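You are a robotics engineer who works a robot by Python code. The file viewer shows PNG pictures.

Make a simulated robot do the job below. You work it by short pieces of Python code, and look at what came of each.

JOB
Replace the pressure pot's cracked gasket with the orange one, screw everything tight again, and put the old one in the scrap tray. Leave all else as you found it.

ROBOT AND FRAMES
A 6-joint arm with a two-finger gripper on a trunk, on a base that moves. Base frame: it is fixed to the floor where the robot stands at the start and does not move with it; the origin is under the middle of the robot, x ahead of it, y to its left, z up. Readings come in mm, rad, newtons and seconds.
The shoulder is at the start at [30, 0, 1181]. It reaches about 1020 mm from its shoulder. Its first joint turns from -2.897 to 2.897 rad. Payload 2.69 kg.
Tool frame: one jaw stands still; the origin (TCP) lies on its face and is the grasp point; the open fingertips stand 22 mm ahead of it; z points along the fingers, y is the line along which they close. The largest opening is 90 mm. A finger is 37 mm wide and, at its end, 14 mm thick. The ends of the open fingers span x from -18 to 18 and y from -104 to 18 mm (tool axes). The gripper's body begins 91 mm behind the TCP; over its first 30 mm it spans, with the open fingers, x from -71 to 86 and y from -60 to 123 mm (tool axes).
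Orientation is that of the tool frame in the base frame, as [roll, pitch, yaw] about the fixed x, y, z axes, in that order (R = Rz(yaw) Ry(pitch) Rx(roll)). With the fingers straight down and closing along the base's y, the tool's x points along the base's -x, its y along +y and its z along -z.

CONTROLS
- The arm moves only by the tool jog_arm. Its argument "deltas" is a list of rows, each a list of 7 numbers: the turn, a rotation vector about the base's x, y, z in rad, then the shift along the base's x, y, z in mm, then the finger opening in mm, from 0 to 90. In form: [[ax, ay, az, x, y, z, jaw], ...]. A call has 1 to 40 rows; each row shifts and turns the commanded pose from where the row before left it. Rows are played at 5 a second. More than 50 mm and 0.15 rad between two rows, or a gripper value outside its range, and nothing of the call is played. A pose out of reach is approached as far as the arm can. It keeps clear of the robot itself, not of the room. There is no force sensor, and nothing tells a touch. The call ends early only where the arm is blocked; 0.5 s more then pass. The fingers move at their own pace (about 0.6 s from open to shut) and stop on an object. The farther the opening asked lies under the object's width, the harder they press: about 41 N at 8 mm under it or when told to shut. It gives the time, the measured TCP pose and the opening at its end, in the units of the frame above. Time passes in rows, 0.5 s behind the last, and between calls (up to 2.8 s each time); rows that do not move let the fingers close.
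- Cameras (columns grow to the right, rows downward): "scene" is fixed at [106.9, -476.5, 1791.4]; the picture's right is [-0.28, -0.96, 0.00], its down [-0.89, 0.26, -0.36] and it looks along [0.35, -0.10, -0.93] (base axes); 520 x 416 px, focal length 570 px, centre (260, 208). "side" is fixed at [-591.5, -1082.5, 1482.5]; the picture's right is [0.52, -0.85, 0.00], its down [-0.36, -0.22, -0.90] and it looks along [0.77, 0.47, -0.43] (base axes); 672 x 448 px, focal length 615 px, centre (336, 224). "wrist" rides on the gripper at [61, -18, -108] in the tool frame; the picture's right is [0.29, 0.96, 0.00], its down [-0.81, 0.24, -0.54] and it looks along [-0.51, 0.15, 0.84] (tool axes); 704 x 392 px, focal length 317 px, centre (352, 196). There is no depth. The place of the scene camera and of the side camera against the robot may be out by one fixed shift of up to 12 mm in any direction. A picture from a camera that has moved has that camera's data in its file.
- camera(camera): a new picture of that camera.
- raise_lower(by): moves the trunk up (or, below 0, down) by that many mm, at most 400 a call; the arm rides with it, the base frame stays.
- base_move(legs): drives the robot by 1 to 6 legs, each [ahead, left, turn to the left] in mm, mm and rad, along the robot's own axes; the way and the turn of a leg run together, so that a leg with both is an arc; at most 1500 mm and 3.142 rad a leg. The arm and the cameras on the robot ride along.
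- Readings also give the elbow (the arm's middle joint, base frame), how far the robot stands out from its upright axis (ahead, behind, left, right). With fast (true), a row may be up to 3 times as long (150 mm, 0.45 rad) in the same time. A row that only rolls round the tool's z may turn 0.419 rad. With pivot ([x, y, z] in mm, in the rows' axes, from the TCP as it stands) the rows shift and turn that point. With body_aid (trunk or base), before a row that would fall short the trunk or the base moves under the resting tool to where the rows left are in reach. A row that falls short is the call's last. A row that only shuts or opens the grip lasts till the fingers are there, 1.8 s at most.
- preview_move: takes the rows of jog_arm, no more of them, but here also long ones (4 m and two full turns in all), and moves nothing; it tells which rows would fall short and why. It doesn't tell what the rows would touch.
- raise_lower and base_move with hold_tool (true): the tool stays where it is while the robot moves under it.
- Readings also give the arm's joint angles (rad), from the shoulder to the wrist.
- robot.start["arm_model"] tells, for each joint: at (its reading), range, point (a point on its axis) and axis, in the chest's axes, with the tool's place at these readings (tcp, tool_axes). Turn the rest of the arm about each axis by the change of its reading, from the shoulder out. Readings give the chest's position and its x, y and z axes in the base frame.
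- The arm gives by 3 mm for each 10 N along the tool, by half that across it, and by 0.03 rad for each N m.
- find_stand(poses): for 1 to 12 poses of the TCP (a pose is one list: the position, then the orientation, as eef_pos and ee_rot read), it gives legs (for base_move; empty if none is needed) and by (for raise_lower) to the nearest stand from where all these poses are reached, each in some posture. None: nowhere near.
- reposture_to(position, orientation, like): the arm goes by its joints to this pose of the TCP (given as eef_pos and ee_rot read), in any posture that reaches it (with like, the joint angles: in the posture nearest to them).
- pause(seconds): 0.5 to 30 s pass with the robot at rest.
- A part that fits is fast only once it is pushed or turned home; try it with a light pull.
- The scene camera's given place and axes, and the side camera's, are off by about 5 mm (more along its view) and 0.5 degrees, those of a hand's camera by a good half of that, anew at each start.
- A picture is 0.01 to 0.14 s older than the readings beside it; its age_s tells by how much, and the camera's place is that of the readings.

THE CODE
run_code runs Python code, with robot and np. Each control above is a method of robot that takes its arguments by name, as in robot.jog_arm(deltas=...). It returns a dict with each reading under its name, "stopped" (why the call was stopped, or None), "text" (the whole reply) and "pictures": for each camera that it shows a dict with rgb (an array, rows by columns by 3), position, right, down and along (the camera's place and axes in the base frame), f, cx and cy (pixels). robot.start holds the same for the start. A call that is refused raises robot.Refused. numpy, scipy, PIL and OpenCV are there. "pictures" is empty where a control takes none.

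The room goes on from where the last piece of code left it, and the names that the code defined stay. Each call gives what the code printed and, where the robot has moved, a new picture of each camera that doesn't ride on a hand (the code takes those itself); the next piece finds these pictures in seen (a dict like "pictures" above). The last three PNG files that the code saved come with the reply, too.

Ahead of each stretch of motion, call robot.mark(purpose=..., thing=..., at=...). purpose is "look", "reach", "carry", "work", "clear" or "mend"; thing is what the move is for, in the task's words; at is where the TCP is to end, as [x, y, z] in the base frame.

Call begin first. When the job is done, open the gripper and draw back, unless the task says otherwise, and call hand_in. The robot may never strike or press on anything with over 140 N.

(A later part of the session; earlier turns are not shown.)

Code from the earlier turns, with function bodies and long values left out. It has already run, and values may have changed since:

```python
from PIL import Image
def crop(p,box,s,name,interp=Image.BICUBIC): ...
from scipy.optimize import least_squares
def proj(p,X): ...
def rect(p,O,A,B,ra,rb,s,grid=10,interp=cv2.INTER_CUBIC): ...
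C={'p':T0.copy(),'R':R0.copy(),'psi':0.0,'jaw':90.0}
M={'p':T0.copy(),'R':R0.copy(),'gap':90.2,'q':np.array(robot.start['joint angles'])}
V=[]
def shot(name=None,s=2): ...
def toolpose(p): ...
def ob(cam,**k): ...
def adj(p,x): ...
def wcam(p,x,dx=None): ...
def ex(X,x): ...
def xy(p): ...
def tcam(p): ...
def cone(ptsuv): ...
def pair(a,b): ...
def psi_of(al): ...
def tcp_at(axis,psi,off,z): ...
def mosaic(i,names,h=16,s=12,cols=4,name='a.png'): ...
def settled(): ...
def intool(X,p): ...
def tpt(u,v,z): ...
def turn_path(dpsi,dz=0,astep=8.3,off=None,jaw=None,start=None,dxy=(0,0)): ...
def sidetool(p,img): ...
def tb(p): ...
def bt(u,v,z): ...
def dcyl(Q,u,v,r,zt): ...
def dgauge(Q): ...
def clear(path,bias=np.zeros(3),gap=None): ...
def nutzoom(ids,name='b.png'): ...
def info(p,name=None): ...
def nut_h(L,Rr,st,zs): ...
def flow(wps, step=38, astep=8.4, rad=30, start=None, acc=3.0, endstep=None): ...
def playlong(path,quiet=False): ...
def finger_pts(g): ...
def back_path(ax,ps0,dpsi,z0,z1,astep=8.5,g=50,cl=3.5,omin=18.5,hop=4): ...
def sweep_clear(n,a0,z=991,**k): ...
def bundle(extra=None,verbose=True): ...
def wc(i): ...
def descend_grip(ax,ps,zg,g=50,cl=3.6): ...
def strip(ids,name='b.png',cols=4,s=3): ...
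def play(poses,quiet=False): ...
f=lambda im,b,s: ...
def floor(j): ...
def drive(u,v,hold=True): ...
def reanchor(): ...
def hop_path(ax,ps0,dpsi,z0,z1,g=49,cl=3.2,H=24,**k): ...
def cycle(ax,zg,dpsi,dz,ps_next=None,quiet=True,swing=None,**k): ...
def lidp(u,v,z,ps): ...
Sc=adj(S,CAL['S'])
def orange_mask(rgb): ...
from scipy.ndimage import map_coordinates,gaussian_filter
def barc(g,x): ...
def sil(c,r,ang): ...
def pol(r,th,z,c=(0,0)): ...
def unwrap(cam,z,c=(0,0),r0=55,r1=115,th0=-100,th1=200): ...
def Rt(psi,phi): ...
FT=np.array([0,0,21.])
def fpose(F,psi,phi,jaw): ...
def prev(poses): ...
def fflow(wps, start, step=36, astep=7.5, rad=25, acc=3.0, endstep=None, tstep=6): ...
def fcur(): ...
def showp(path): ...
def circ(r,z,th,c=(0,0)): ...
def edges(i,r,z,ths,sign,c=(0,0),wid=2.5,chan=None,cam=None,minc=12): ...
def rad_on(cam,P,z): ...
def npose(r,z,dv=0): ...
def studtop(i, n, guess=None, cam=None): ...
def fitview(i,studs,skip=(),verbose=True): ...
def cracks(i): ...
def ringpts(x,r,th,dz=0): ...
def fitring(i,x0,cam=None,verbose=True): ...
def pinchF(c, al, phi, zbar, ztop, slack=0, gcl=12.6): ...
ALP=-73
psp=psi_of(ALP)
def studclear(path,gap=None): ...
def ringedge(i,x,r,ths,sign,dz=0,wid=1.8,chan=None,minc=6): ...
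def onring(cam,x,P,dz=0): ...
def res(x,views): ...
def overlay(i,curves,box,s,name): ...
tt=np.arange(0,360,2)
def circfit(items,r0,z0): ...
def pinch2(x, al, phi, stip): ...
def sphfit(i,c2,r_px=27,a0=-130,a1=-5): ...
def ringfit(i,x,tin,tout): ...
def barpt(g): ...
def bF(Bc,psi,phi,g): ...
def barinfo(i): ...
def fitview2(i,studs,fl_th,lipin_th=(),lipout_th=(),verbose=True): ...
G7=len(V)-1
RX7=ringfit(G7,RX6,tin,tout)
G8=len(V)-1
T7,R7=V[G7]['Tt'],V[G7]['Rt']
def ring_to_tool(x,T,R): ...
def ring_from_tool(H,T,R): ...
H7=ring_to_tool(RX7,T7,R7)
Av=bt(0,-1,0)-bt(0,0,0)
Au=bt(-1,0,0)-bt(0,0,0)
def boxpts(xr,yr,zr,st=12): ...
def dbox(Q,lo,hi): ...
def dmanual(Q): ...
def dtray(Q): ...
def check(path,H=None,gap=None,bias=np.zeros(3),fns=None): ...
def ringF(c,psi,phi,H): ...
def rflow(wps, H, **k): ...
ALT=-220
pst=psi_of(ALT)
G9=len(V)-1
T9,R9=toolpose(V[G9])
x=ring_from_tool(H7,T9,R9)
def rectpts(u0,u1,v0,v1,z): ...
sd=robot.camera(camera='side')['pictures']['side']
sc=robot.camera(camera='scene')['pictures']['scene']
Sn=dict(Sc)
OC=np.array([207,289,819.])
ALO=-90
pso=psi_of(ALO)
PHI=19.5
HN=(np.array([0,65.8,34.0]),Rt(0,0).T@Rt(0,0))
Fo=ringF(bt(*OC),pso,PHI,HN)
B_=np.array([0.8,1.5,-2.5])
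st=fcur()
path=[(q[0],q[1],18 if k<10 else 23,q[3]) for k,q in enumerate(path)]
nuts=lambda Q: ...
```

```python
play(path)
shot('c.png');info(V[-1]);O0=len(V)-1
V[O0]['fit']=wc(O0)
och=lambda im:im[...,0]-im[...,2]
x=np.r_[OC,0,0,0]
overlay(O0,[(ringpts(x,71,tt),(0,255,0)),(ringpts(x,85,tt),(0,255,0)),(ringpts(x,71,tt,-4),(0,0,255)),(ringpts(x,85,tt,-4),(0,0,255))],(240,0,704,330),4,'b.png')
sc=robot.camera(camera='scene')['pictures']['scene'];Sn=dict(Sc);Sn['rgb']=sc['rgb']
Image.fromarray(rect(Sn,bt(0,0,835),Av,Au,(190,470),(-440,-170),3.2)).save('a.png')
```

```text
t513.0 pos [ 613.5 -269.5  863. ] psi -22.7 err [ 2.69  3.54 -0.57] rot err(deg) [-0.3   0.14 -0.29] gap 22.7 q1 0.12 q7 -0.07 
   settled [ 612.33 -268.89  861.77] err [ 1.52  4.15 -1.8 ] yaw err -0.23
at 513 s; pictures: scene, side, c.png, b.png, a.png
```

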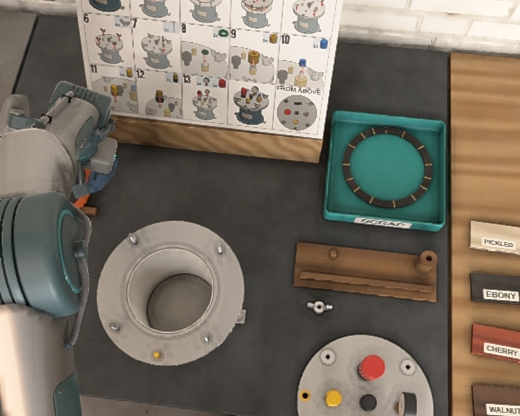

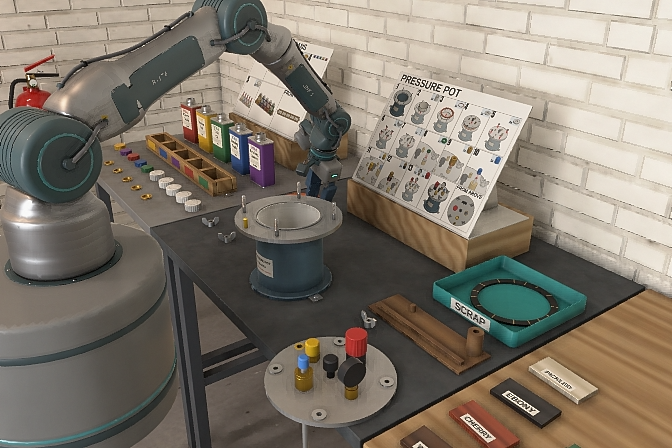

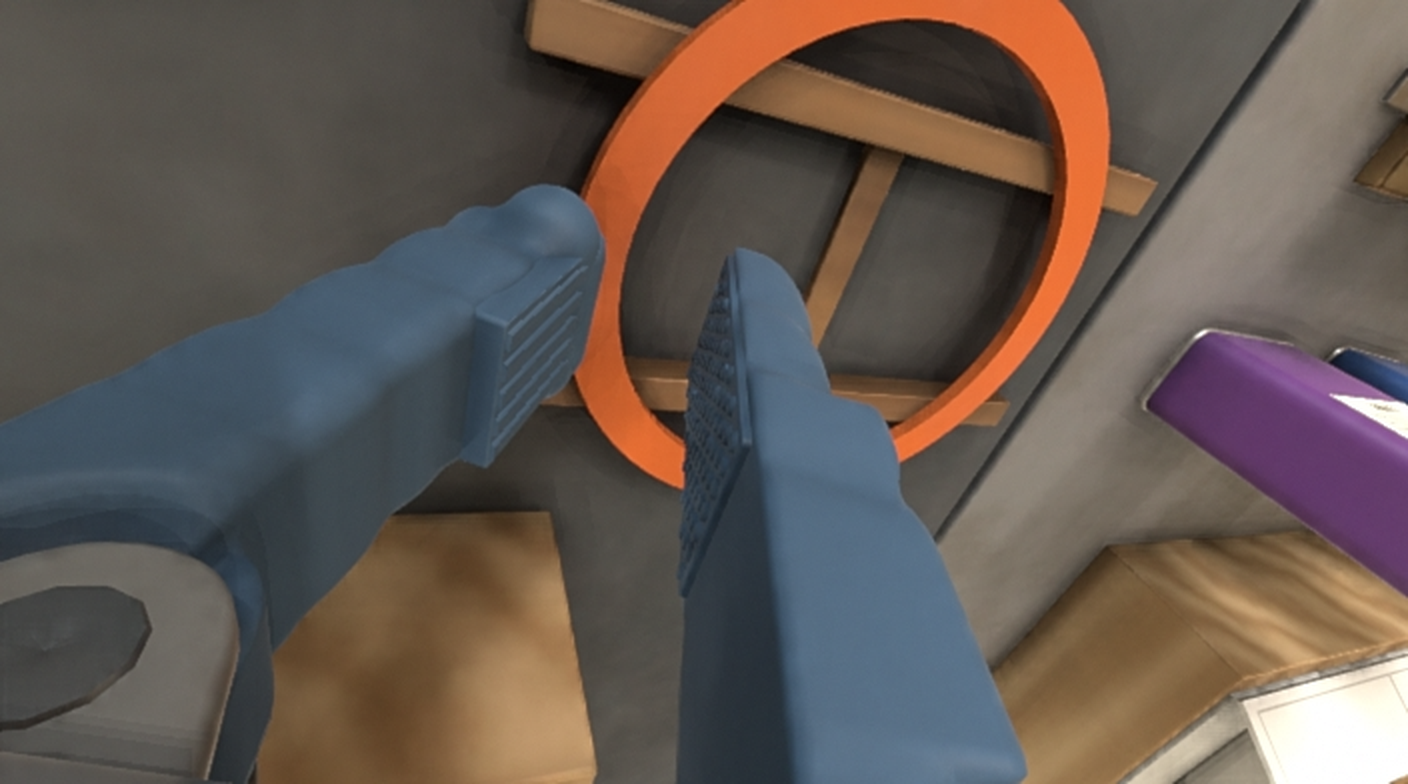

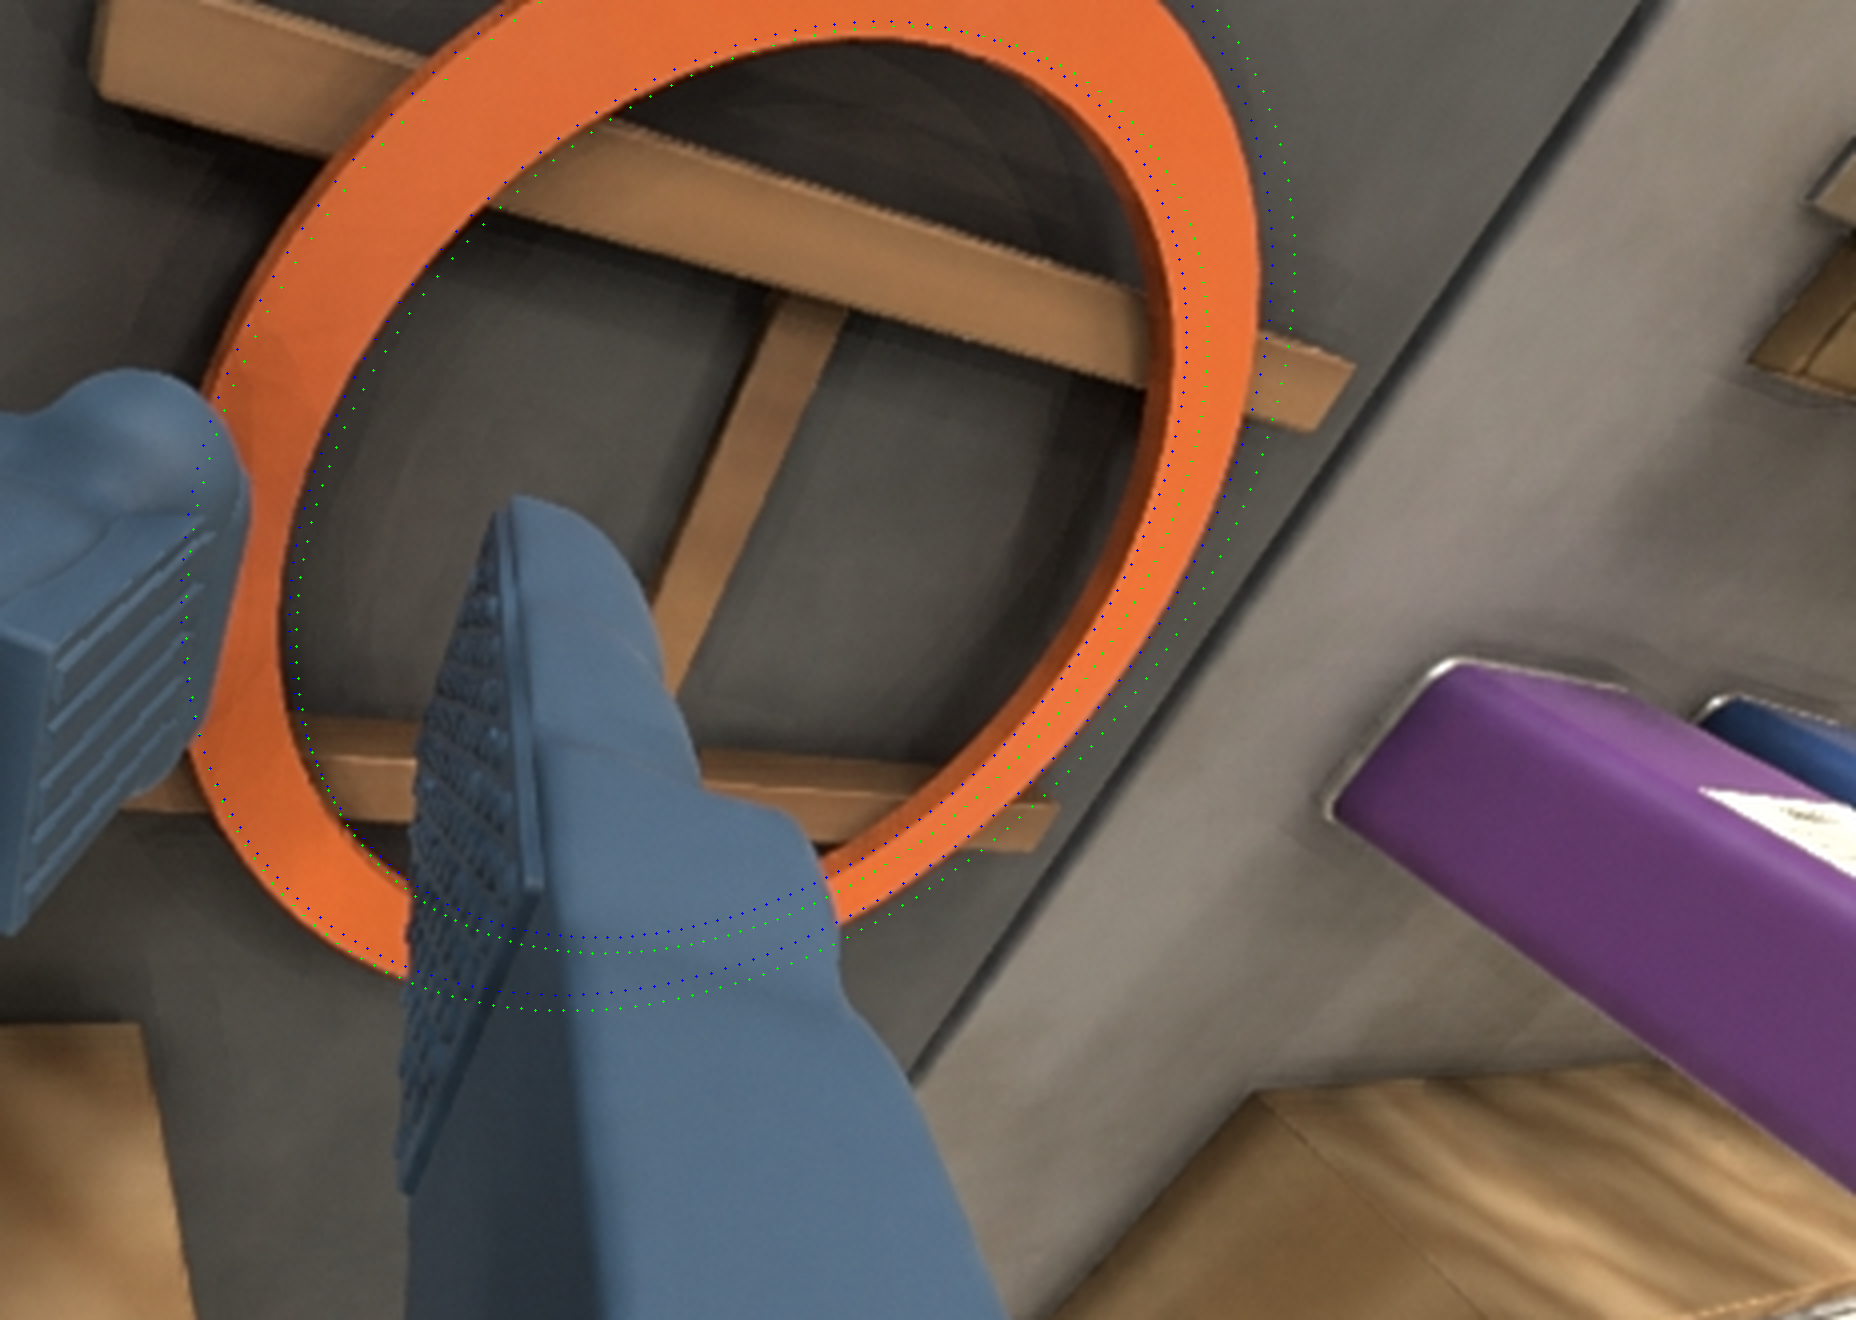

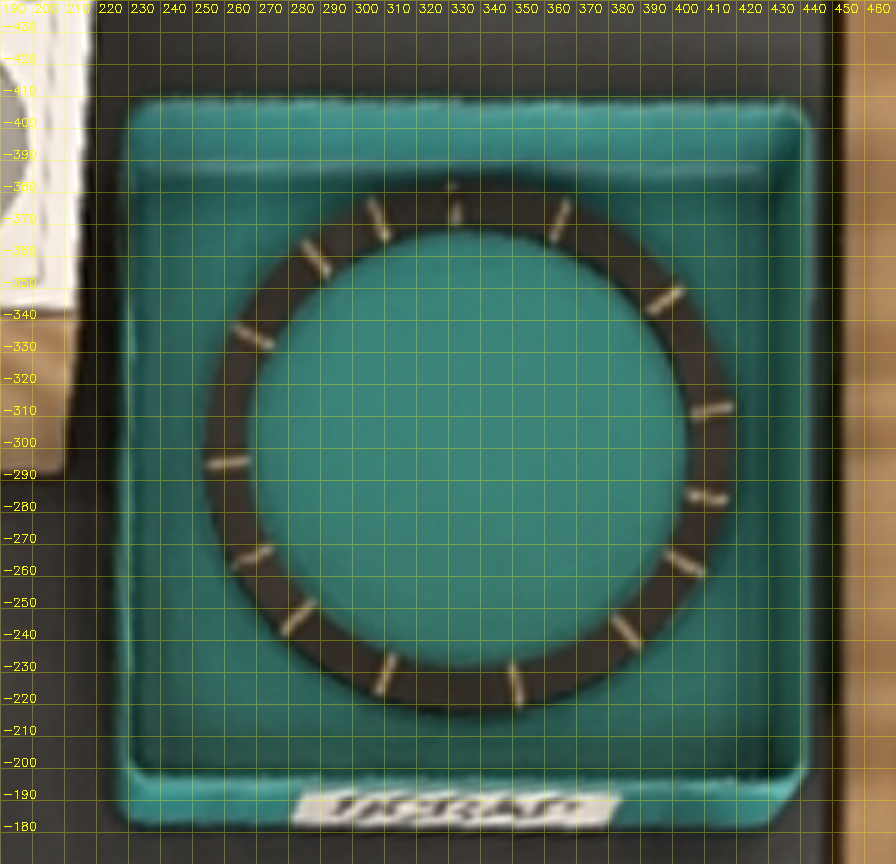

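```python
def orange_edges(i,x):
    cam=V[i].get('fit') or wc(i);im=cam['rgb'].astype(float);g=im[...,0]-im[...,1];o=[]
    for r0,sg in((71,1),(85,-1)):
        for t in np.arange(0,360,3):
            rr=np.arange(r0-6.5,r0+6.5,0.08);Q=proj(cam,ringpts(x,rr[0],t,-2)+np.linspace(0,1,len(rr))[:,None]*(ringpts(x,rr[-1],t,-2)-ringpts(x,rr[0],t,-2)))
            if Q[:,0].min()<2 or Q[:,0].max()>702 or Q[:,1].min()<2 or Q[:,1].max()>390: continue
            col=np.stack([map_coordinates(im[...,k],[Q[:,1]-.5,Q[:,0]-.5],order=1) for k in range(3)],1)
            if ((col[:,2]-col[:,0])>10).any(): continue
            v=col[:,0]-col[:,1]
            if sg<0: v=v[::-1];Q=Q[::-1]
            if v[:10].mean()>50 or v[-10:].mean()<60: continue
            k0=np.argmax(v>58);px=np.linalg.norm(Q[1]-Q[0]);m=int(2.0/px)
            if k0-m<0 or k0+m>=len(v): continue
            h=(v[k0-m]+v[k0+m])/2;k=k0-m+np.argmax(v[k0-m:k0+m+1]>h);o.append((*Q[k],sg))
    return np.array(o)
def ofit(i,x,tilt=0.002,th=None,verbose=True,n=3):
    cam=V[i].get('fit') or wc(i);x=np.array(x,float);p=np.r_[x[:5],4.2,0]
    for it in range(n):
        Ed=orange_edges(i,np.r_[p[:5],0])
        def rs(p):
            xx=np.r_[p[:5],0];a=np.linalg.norm(onring(cam,xx,Ed[:,:2]),axis=1);b=np.linalg.norm(onring(cam,xx,Ed[:,:2],-p[5]),axis=1)
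            r=np.where(Ed[:,2]>0,np.maximum(a,b)-71+p[6],np.minimum(a,b)-85-p[6])
            return np.r_[r/0.25,(p[3:5]-x[3:5])/tilt,(p[5]-4.2)/(th or 0.5),p[6]/0.3]
        s=least_squares(rs,p,loss='soft_l1');p=s.x
    if verbose: print(len(Ed),'centre',p[:3],'tilt',np.degrees(p[3:5]),'thick %.2f bias %.2f'%(p[5],p[6]),'rms %.2f'%np.sqrt((s.fun**2).mean()),'sd',np.sqrt(np.diag(np.linalg.inv(s.jac.T@s.jac)))[:3])
    return np.r_[p[:5],0]
XO=ofit(O0,[207,287,815,0,0,0]);ofit(O0,XO,tilt=0.05)
x=XO;overlay(O0,[(ringpts(x,71,tt),(0,255,0)),(ringpts(x,85,tt),(0,255,0)),(ringpts(x,71,tt,-4),(0,0,255)),(ringpts(x,85,tt,-4),(0,0,255))],(240,0,604,280),5,'b.png')
T,R=toolpose(V[O0]);print(tb(T+R@FT),tb(ringF(bt(*XO[:3]),pso,PHI,HN)))
for q in(V[G7],): 
    Pc=ringpts(RX7,69.5,ALP-np.degrees(RX7[5]))[0];Po=ringpts(RX7,85,ALP-np.degrees(RX7[5]))[0];print(R7.T@(Pc-T7),R7.T@(Po-T7),barpt(13.2))
```

```text
124 centre [208.68 287.64 815.59] tilt [-0.25  0.72] thick 4.22 bias -0.09 rms 3.62 sd [0.1  0.08 0.17]
124 centre [208.68 287.59 815.61] tilt [-0.3   0.83] thick 4.10 bias -0.07 rms 3.50 sd [0.1  0.08 0.18]
[206.72 229.33 841.95] [208.68 221.27 805.88]
[-1.67  0.2  11.  ] [ -1.76 -14.43   5.87] [  0.   -24.8    2.53]
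at 513 s; pictures: b.png
```

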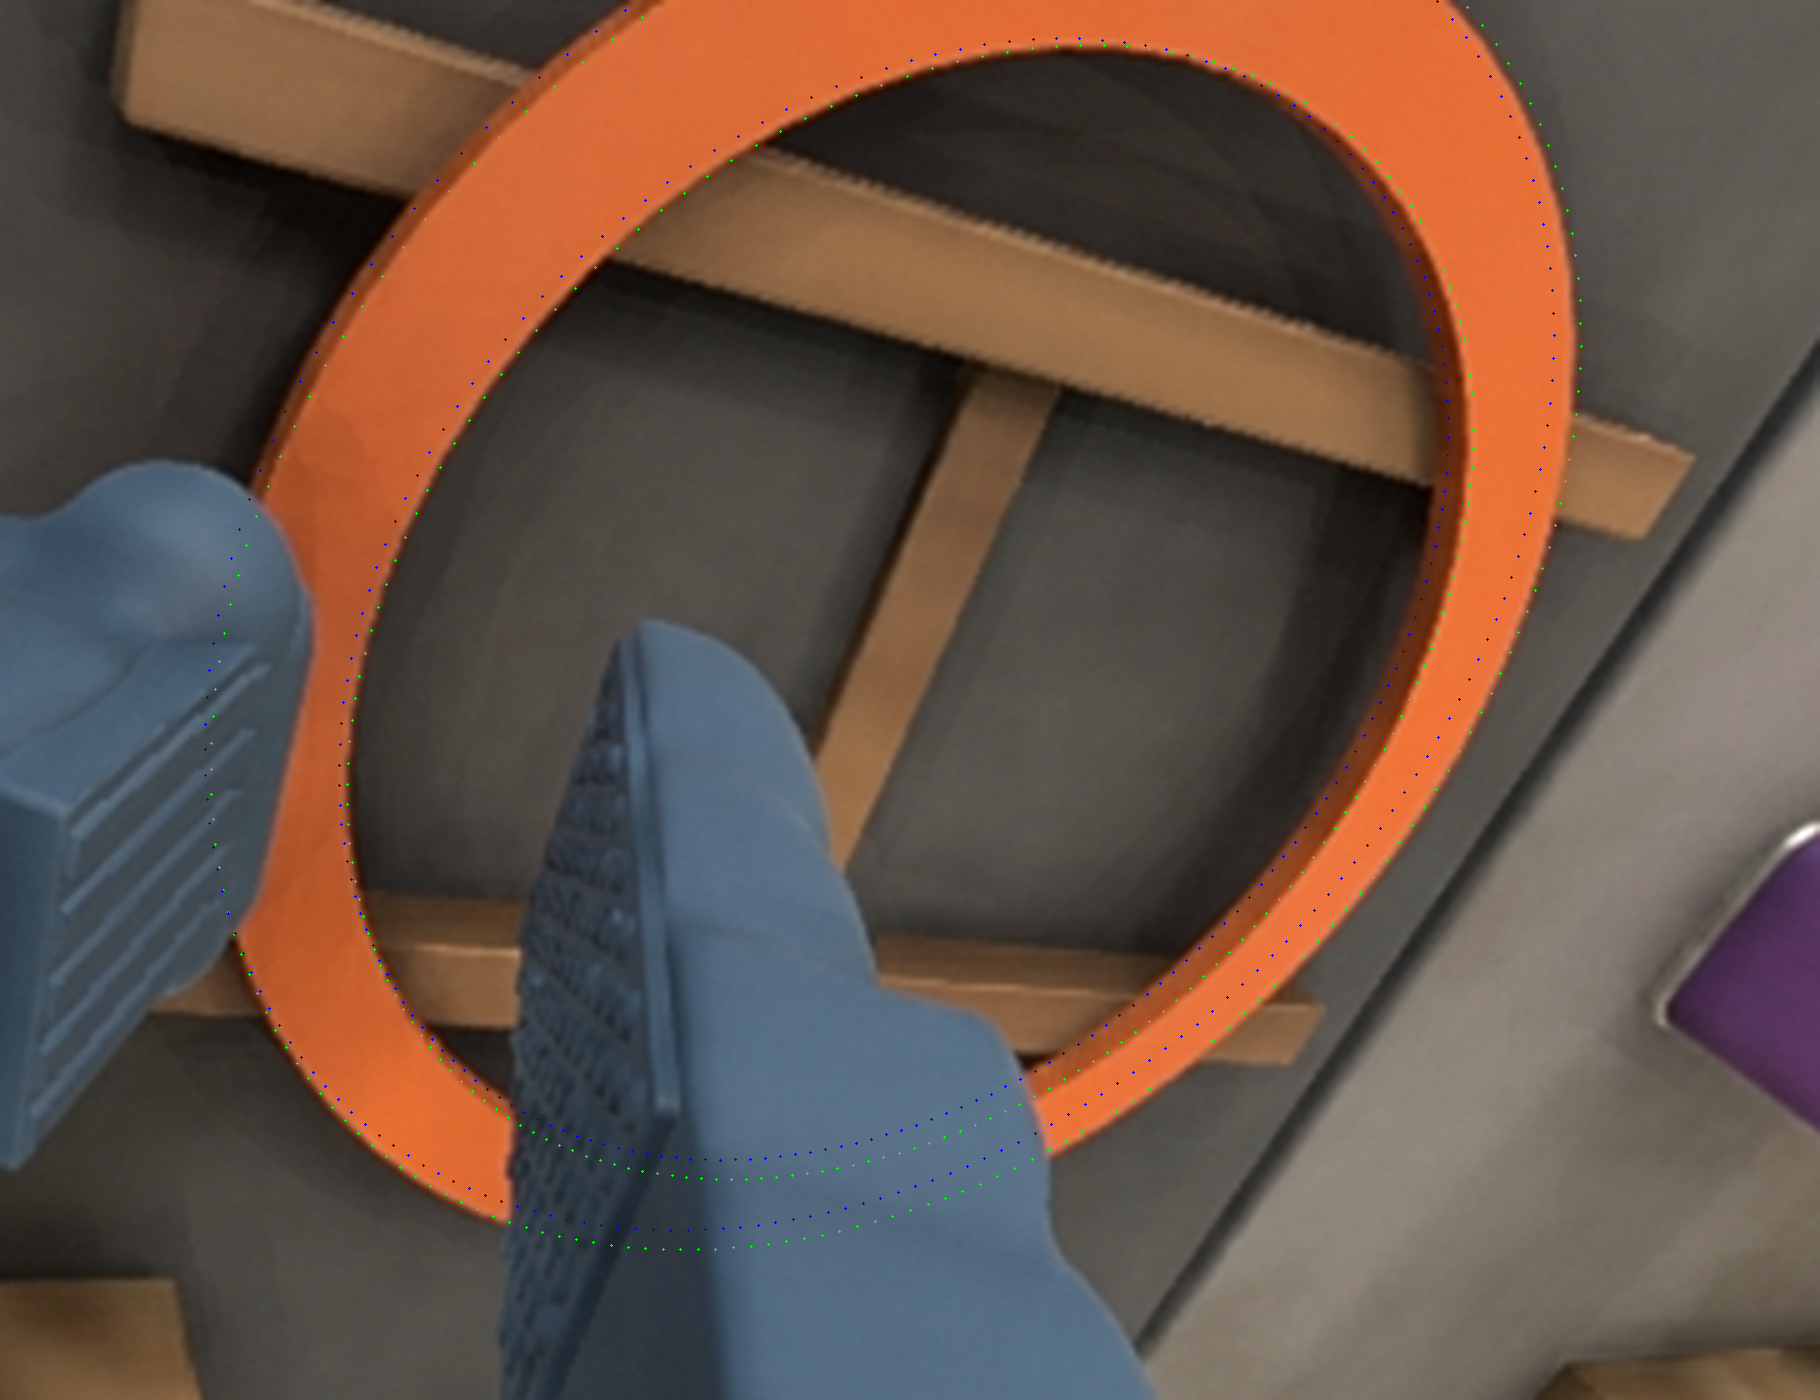

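```python
def oedges(i,x,mode='top',wid=3.0,dz=0):
    cam=V[i].get('fit') or wc(i);im=cam['rgb'].astype(float);o=[]
    for r0,sg in((71,1),(85,-1)):
        for t in np.arange(0,360,3):
            a,b=ringpts(x,r0-sg*wid,t,dz),ringpts(x,r0+sg*wid,t,dz);Q=proj(cam,a+np.linspace(0,1,100)[:,None]*(b-a))
            if Q[:,0].min()<2 or Q[:,0].max()>702 or Q[:,1].min()<2 or Q[:,1].max()>390: continue
            col=np.stack([map_coordinates(im[...,k],[Q[:,1]-.5,Q[:,0]-.5],order=1) for k in range(3)],1)
            if ((col[:,2]-col[:,0])>10).any(): continue
            v=col[:,0]-col[:,1] if mode=='top' else 300*(col[:,0]-col[:,1])/(col.sum(1)+10)
            if mode=='top' and v[-10:].mean()<70: continue
            if mode=='top': v=v+0.3*col[:,0]*(v>40)*0
            d=np.gradient(gaussian_filter(v,4));pk=[k for k in range(6,94) if d[k]>=d[k-1] and d[k]>d[k+1] and d[k]>0.3*d.max()]
            if not pk or d.max()<0.4: continue
            o.append((*Q[pk[-1] if mode=='top' else pk[0]],sg))
    return np.array(o)
def ofit(i,x,tilt=0.002,verbose=True,free=False):
    cam=V[i].get('fit') or wc(i);x=np.array(x,float);p=np.r_[x[:5],71,85]
    for it in range(3):
        Ed=oedges(i,np.r_[p[:5],0],wid=3.5 if it==0 else 2.5)
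        def rs(p):
            a=np.linalg.norm(onring(cam,np.r_[p[:5],0],Ed[:,:2]),axis=1)
            return np.r_[np.where(Ed[:,2]>0,a-p[5],a-p[6])/0.25,(p[3:5]-x[3:5])/tilt,(p[5]+p[6]-156)/0.02,(p[6]-p[5]-14)/0.5]
        s=least_squares(rs,p,loss='cauchy');p=s.x
    if verbose: print(len(Ed),'centre',p[:3],'tilt',np.degrees(p[3:5]),'radii',p[5:],'med %.2f'%np.median(np.abs(s.fun)),'sd',np.sqrt(np.diag(np.linalg.inv(s.jac.T@s.jac)))[:3])
    return np.r_[p[:5],0]
XO=ofit(O0,[208.7,287.6,815.6,0,0,0]);XOf=ofit(O0,XO,tilt=0.05)
Ed=oedges(O0,XO,'sil',dz=-5);cam=V[O0]['fit']
for th in(4,4.5,5,5.5,6,6.5,7):
    a=np.linalg.norm(onring(cam,XO,Ed[:,:2]),axis=1);b=np.linalg.norm(onring(cam,XO,Ed[:,:2],-th),axis=1);m=(Ed[:,2]>0)&(b>a+1.5)
    print(th,m.sum(),np.median(b[m]-71))
x=XO;overlay(O0,[(ringpts(x,71,tt),(0,255,0)),(ringpts(x,85,tt),(0,255,0)),(ringpts(x,71,tt,-5),(0,0,255)),(ringpts(x,85,tt,-5),(0,0,255))],(240,0,604,280),5,'b.png')
# old gasket's thickness for comparison, from the carried view
x=ring_from_tool(H7,*toolpose(V[G8]));overlay(G8,[(ringpts(x,71,tt),(0,255,0)),(ringpts(x,71,tt,-4),(0,0,255)),(ringpts(x,71,tt,-5),(255,0,0))],(500,20,640,220),7,'a.png')
```

```text
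161 centre [209.   287.91 815.14] tilt [ 0.07 -0.09] radii [70.88 85.12] med 0.36 sd [0.06 0.06 0.09]
161 centre [209.   287.92 815.12] tilt [ 0.08 -0.1 ] radii [70.88 85.12] med 0.35 sd [0.06 0.06 0.09]
4 39 -2.252980841495045
4.5 41 -1.6591410974003935
5 43 -1.1094154721708946
5.5 43 -0.58279489003246
6 45 -0.035914647508562325
6.5 45 0.3723878605286757
7 47 0.9624756541498698
at 513 s; pictures: b.png, a.png
```

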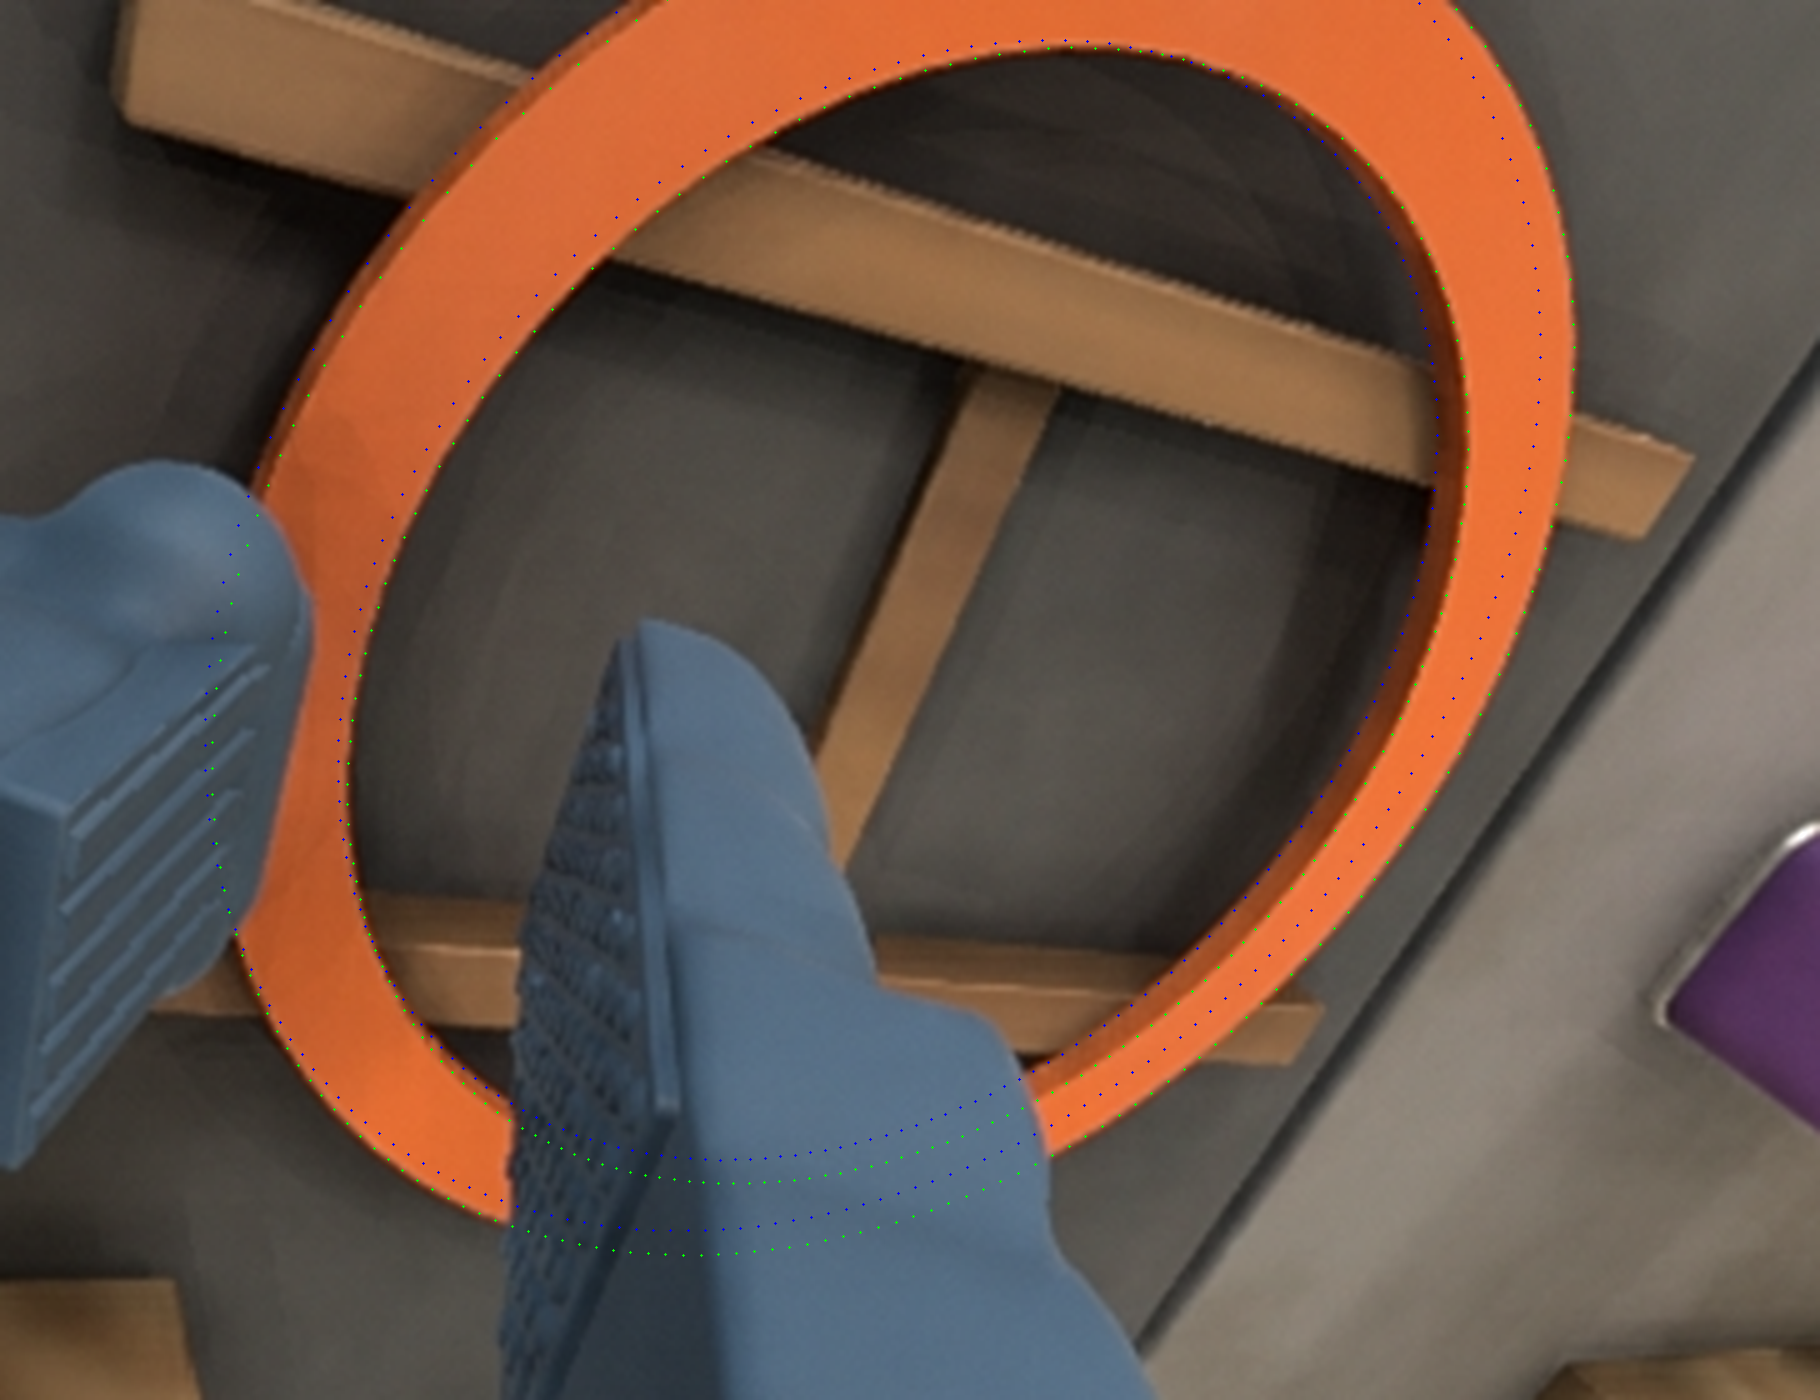

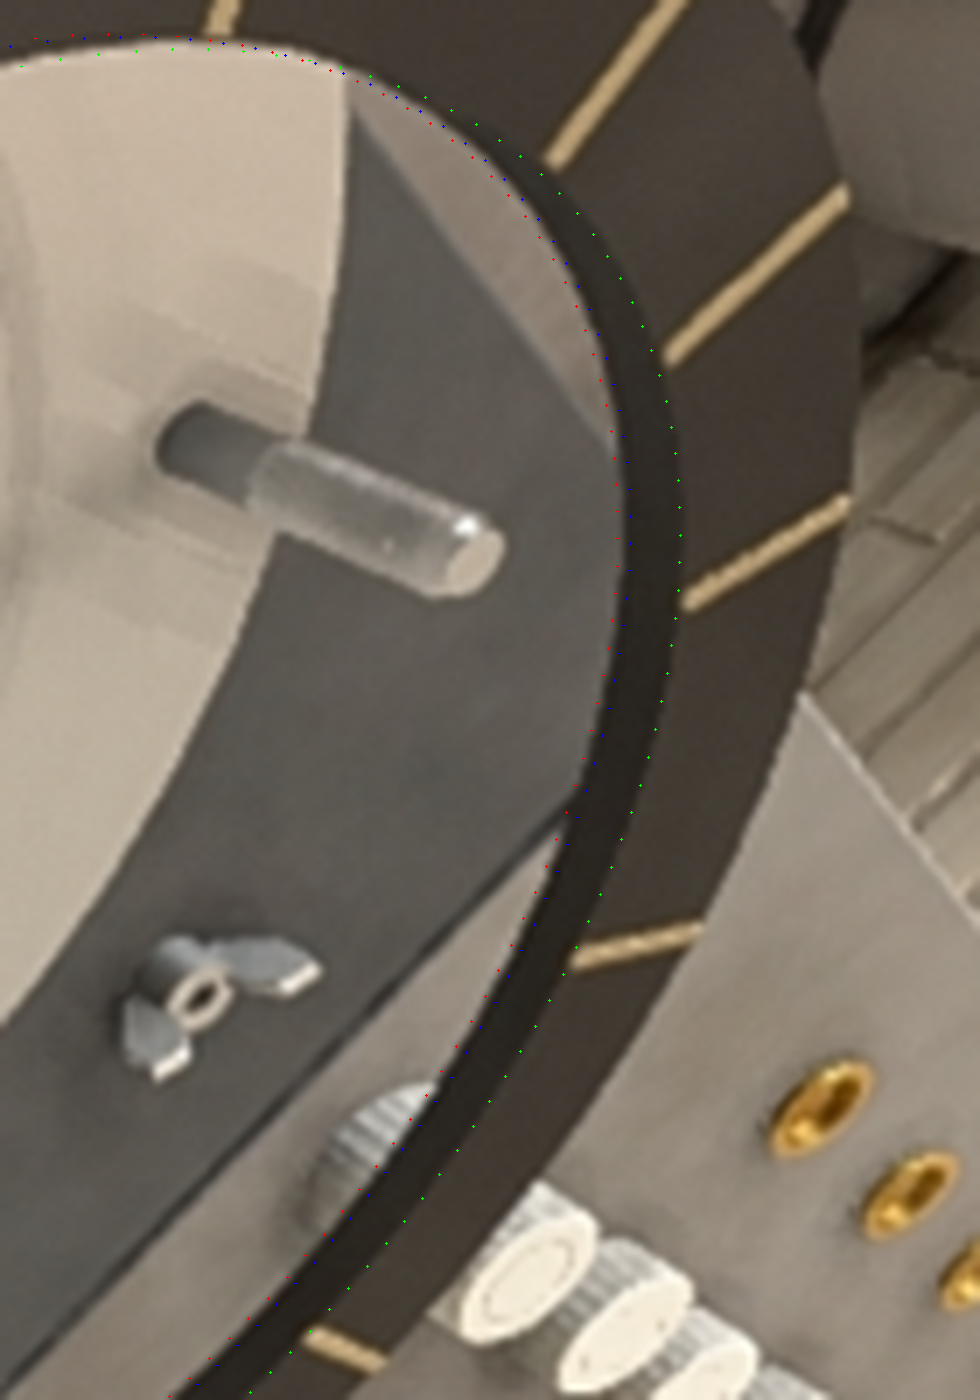

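```python
T,R=toolpose(V[O0]);B_=T+R@FT-fcur()[0];print(B_)
ev=bt(0,1,0)-bt(0,0,0);eu=bt(1,0,0)-bt(0,0,0)
Fo=ringF(bt(*XO[:3]),pso,PHI,HN)
path=fflow([(Fo+2.0*ev+[0,0,20]-B_,pso,PHI,19),(Fo+1.7*ev+[0,0,3]-B_,pso,PHI,19)],fcur(),step=11,rad=6,acc=2,endstep=3)
path=[(q[0],q[1],19,q[3]) for q in path]
play(path)
shot('c.png');info(V[-1]);O1=len(V)-1;V[O1]['fit']=wc(O1)
XO1=ofit(O1,XO,tilt=0.005);T,R=toolpose(V[O1]);H=ring_to_tool(XO1,T,R);print(H[0],H[1][:,2])
print('to go',tb(ringF(bt(*XO1[:3]),pso,PHI,HN))-tb(T+R@FT))
crop(V[-1],(250,70,420,240),7,'a.png')
```

```text
[ 1.55  4.07 -1.82]
t514.5 pos [ 611.3 -277.3  830.6] psi -22.7 err [0.79 2.24 0.53] rot err(deg) [-0.26  0.24 -0.29] gap 18.4 q1 0.13 q7 -0.10 
   settled [ 610.92 -277.33  830.52] err [0.41 2.22 0.45] yaw err -0.18 
146 centre [208.26 287.19 816.78] tilt [ 0.09 -0.17] radii [70.92 85.08] med 0.36 sd [0.06 0.09 0.09]
[ 0.57 64.51 37.09] [ 0.    0.33 -0.94]
to go [-0.38 -0.16 -3.63]
at 515 s; pictures: scene, side, c.png, a.png
```

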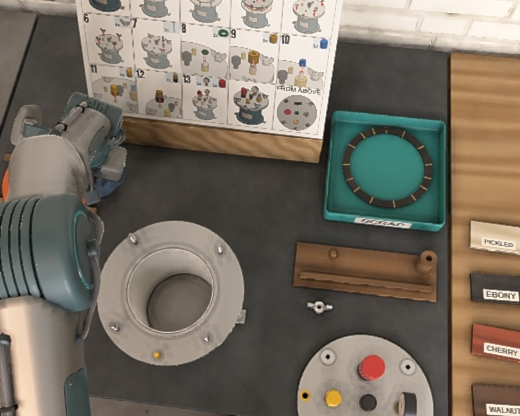

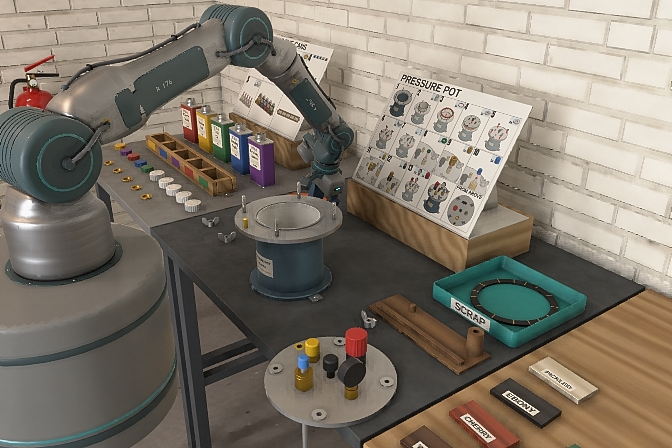

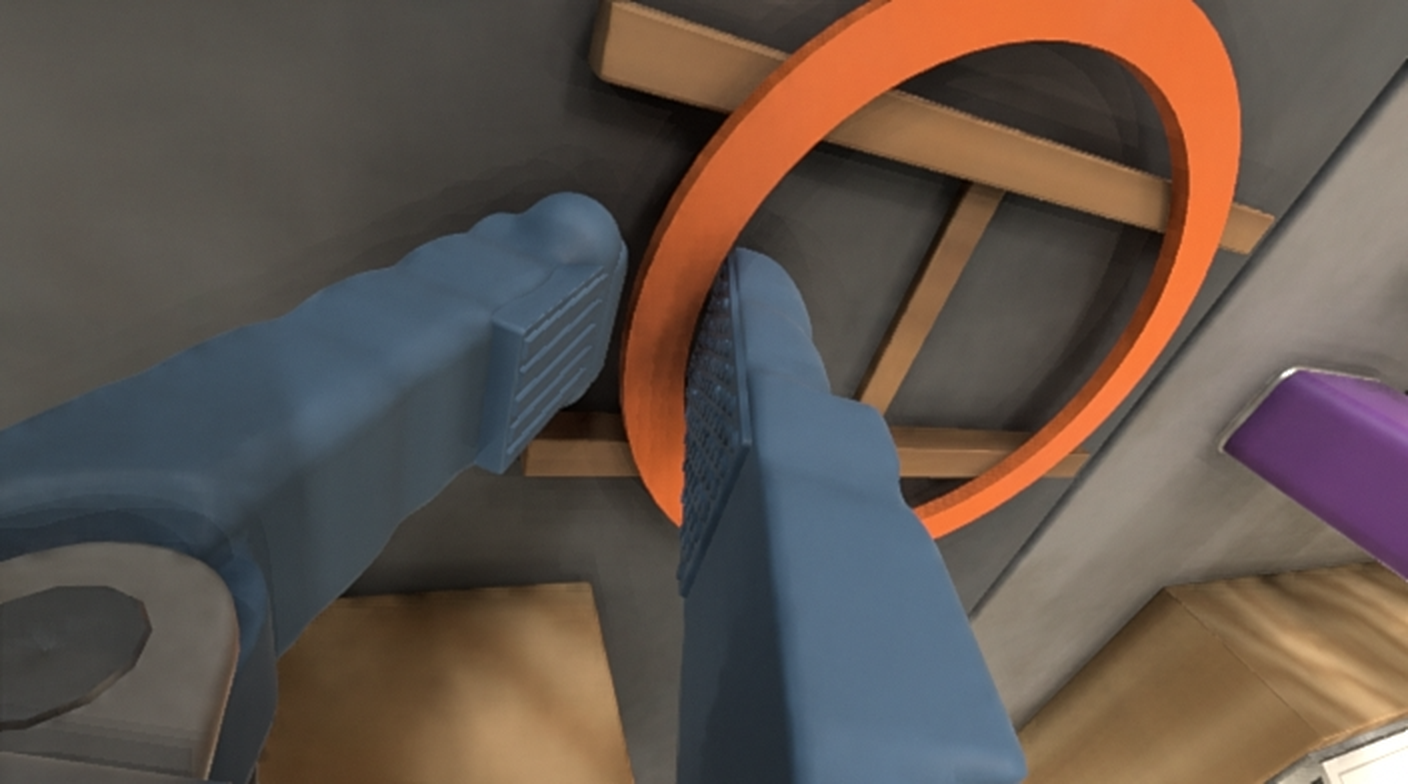

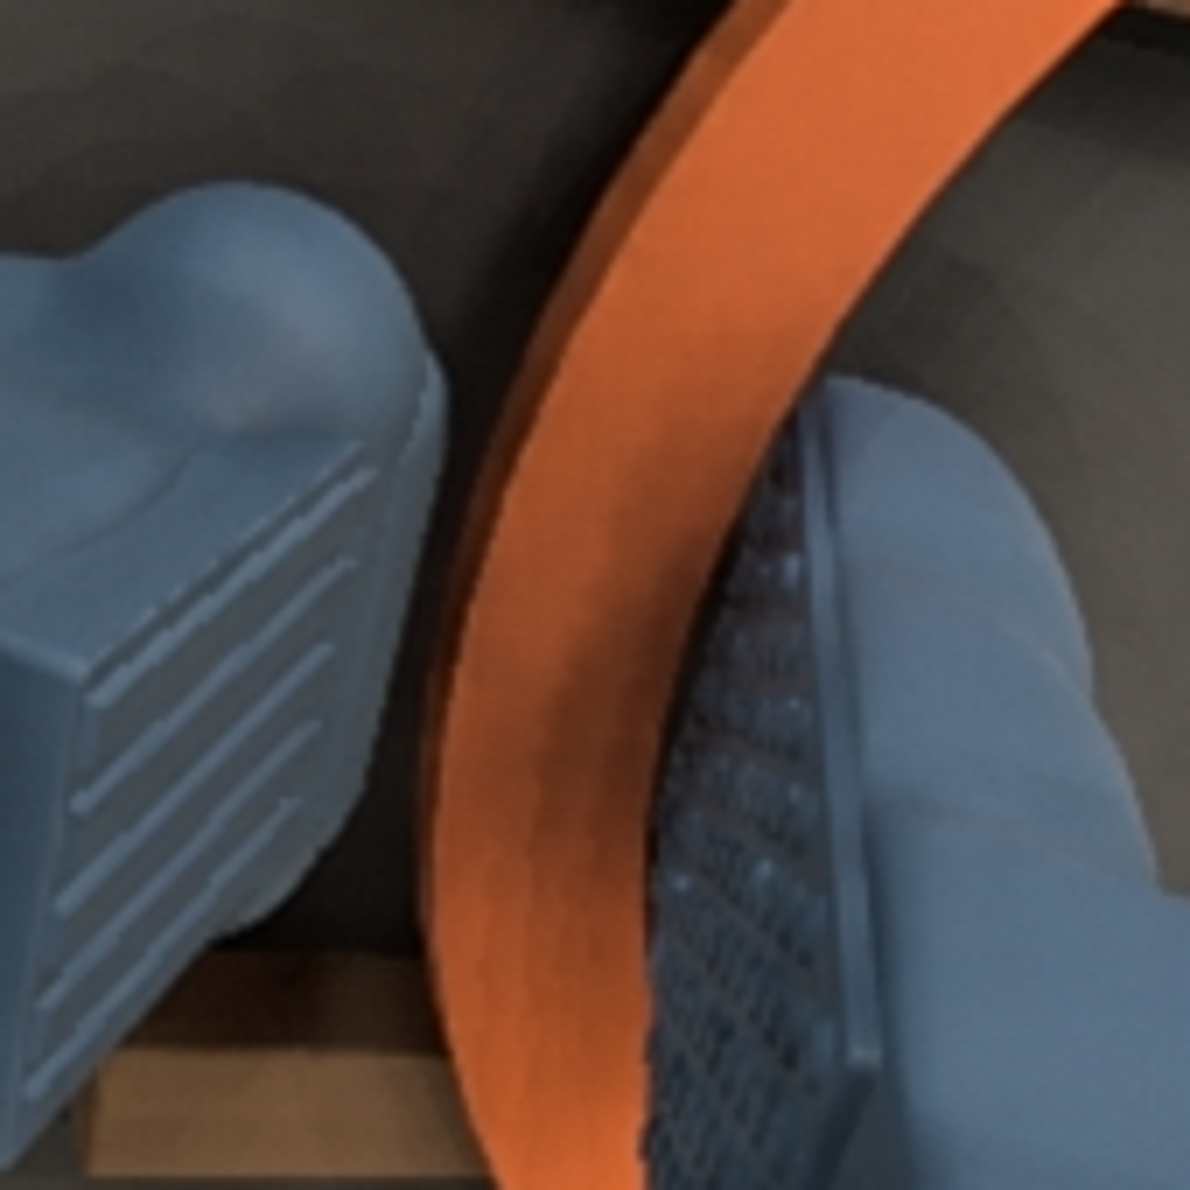

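```python
F0=fcur()[0];F1=F0+0.5*ev-0.3*eu+[0,0,-3.7]
play([fpose(F0+0.5*ev+[0,0,-2],pso,PHI,19),fpose(F1,pso,PHI,19),fpose(F1,pso,PHI,19),fpose(F1,pso,PHI,4),fpose(F1,pso,PHI,4)])
shot();O2=len(V)-1;V[O2]['fit']=wc(O2);XO2=ofit(O2,XO1,tilt=0.03);print(ring_to_tool(XO2,*toolpose(V[O2])))
crop(V[-1],(250,70,420,240),7,'a.png')
if 11<M['gap']<16:
    robot.mark(purpose='carry',thing='orange gasket',at=[float(x) for x in bt(0,-73,983)])
    play([fpose(F1+[0,0,h],pso,PHI,4) for h in(3,10,20,30)])
    shot('c.png');O3=len(V)-1;V[O3]['fit']=wc(O3);H=ring_to_tool(XO2,*toolpose(V[O2]))
    XO3=ofit(O3,ring_from_tool(H,*toolpose(V[O3])),tilt=0.05);HO=ring_to_tool(XO3,*toolpose(V[O3]));print(HO)
```

```text
t516.2 pos [ 611.7 -277.6  828. ] psi -22.7 err [1.29 1.34 1.63] rot err(deg) [ 0.25 -0.03 -0.24] gap 12.1 q1 0.14 q7 -0.12 
129 centre [209.12 286.95 821.43] tilt [-2.72  0.44] radii [70.97 85.03] med 0.35 sd [0.07 0.1  0.1 ]
(array([ 0.02, 64.45, 29.13]), array([[-1.  ,  0.  , -0.01],
       [-0.  ,  0.92,  0.39],
       [ 0.01,  0.39, -0.92]]))
t517.3 pos [ 610.7 -277.3  856.4] psi -22.7 err [0.29 1.64 0.03] rot err(deg) [-0.15  0.2  -0.18] gap 9.9 q1 0.13 q7 -0.09 
60 centre [205.99 284.83 834.64] tilt [-13.55   0.84] radii [68.95 87.05] med 0.23 sd [0.1  0.15 0.15]
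(array([ 1.99, 57.94, 42.58]), array([[-1.  ,  0.  , -0.02],
       [-0.01,  0.84,  0.55],
       [ 0.01,  0.55, -0.84]]))
at 517 s; pictures: scene, side, a.png, c.png
```

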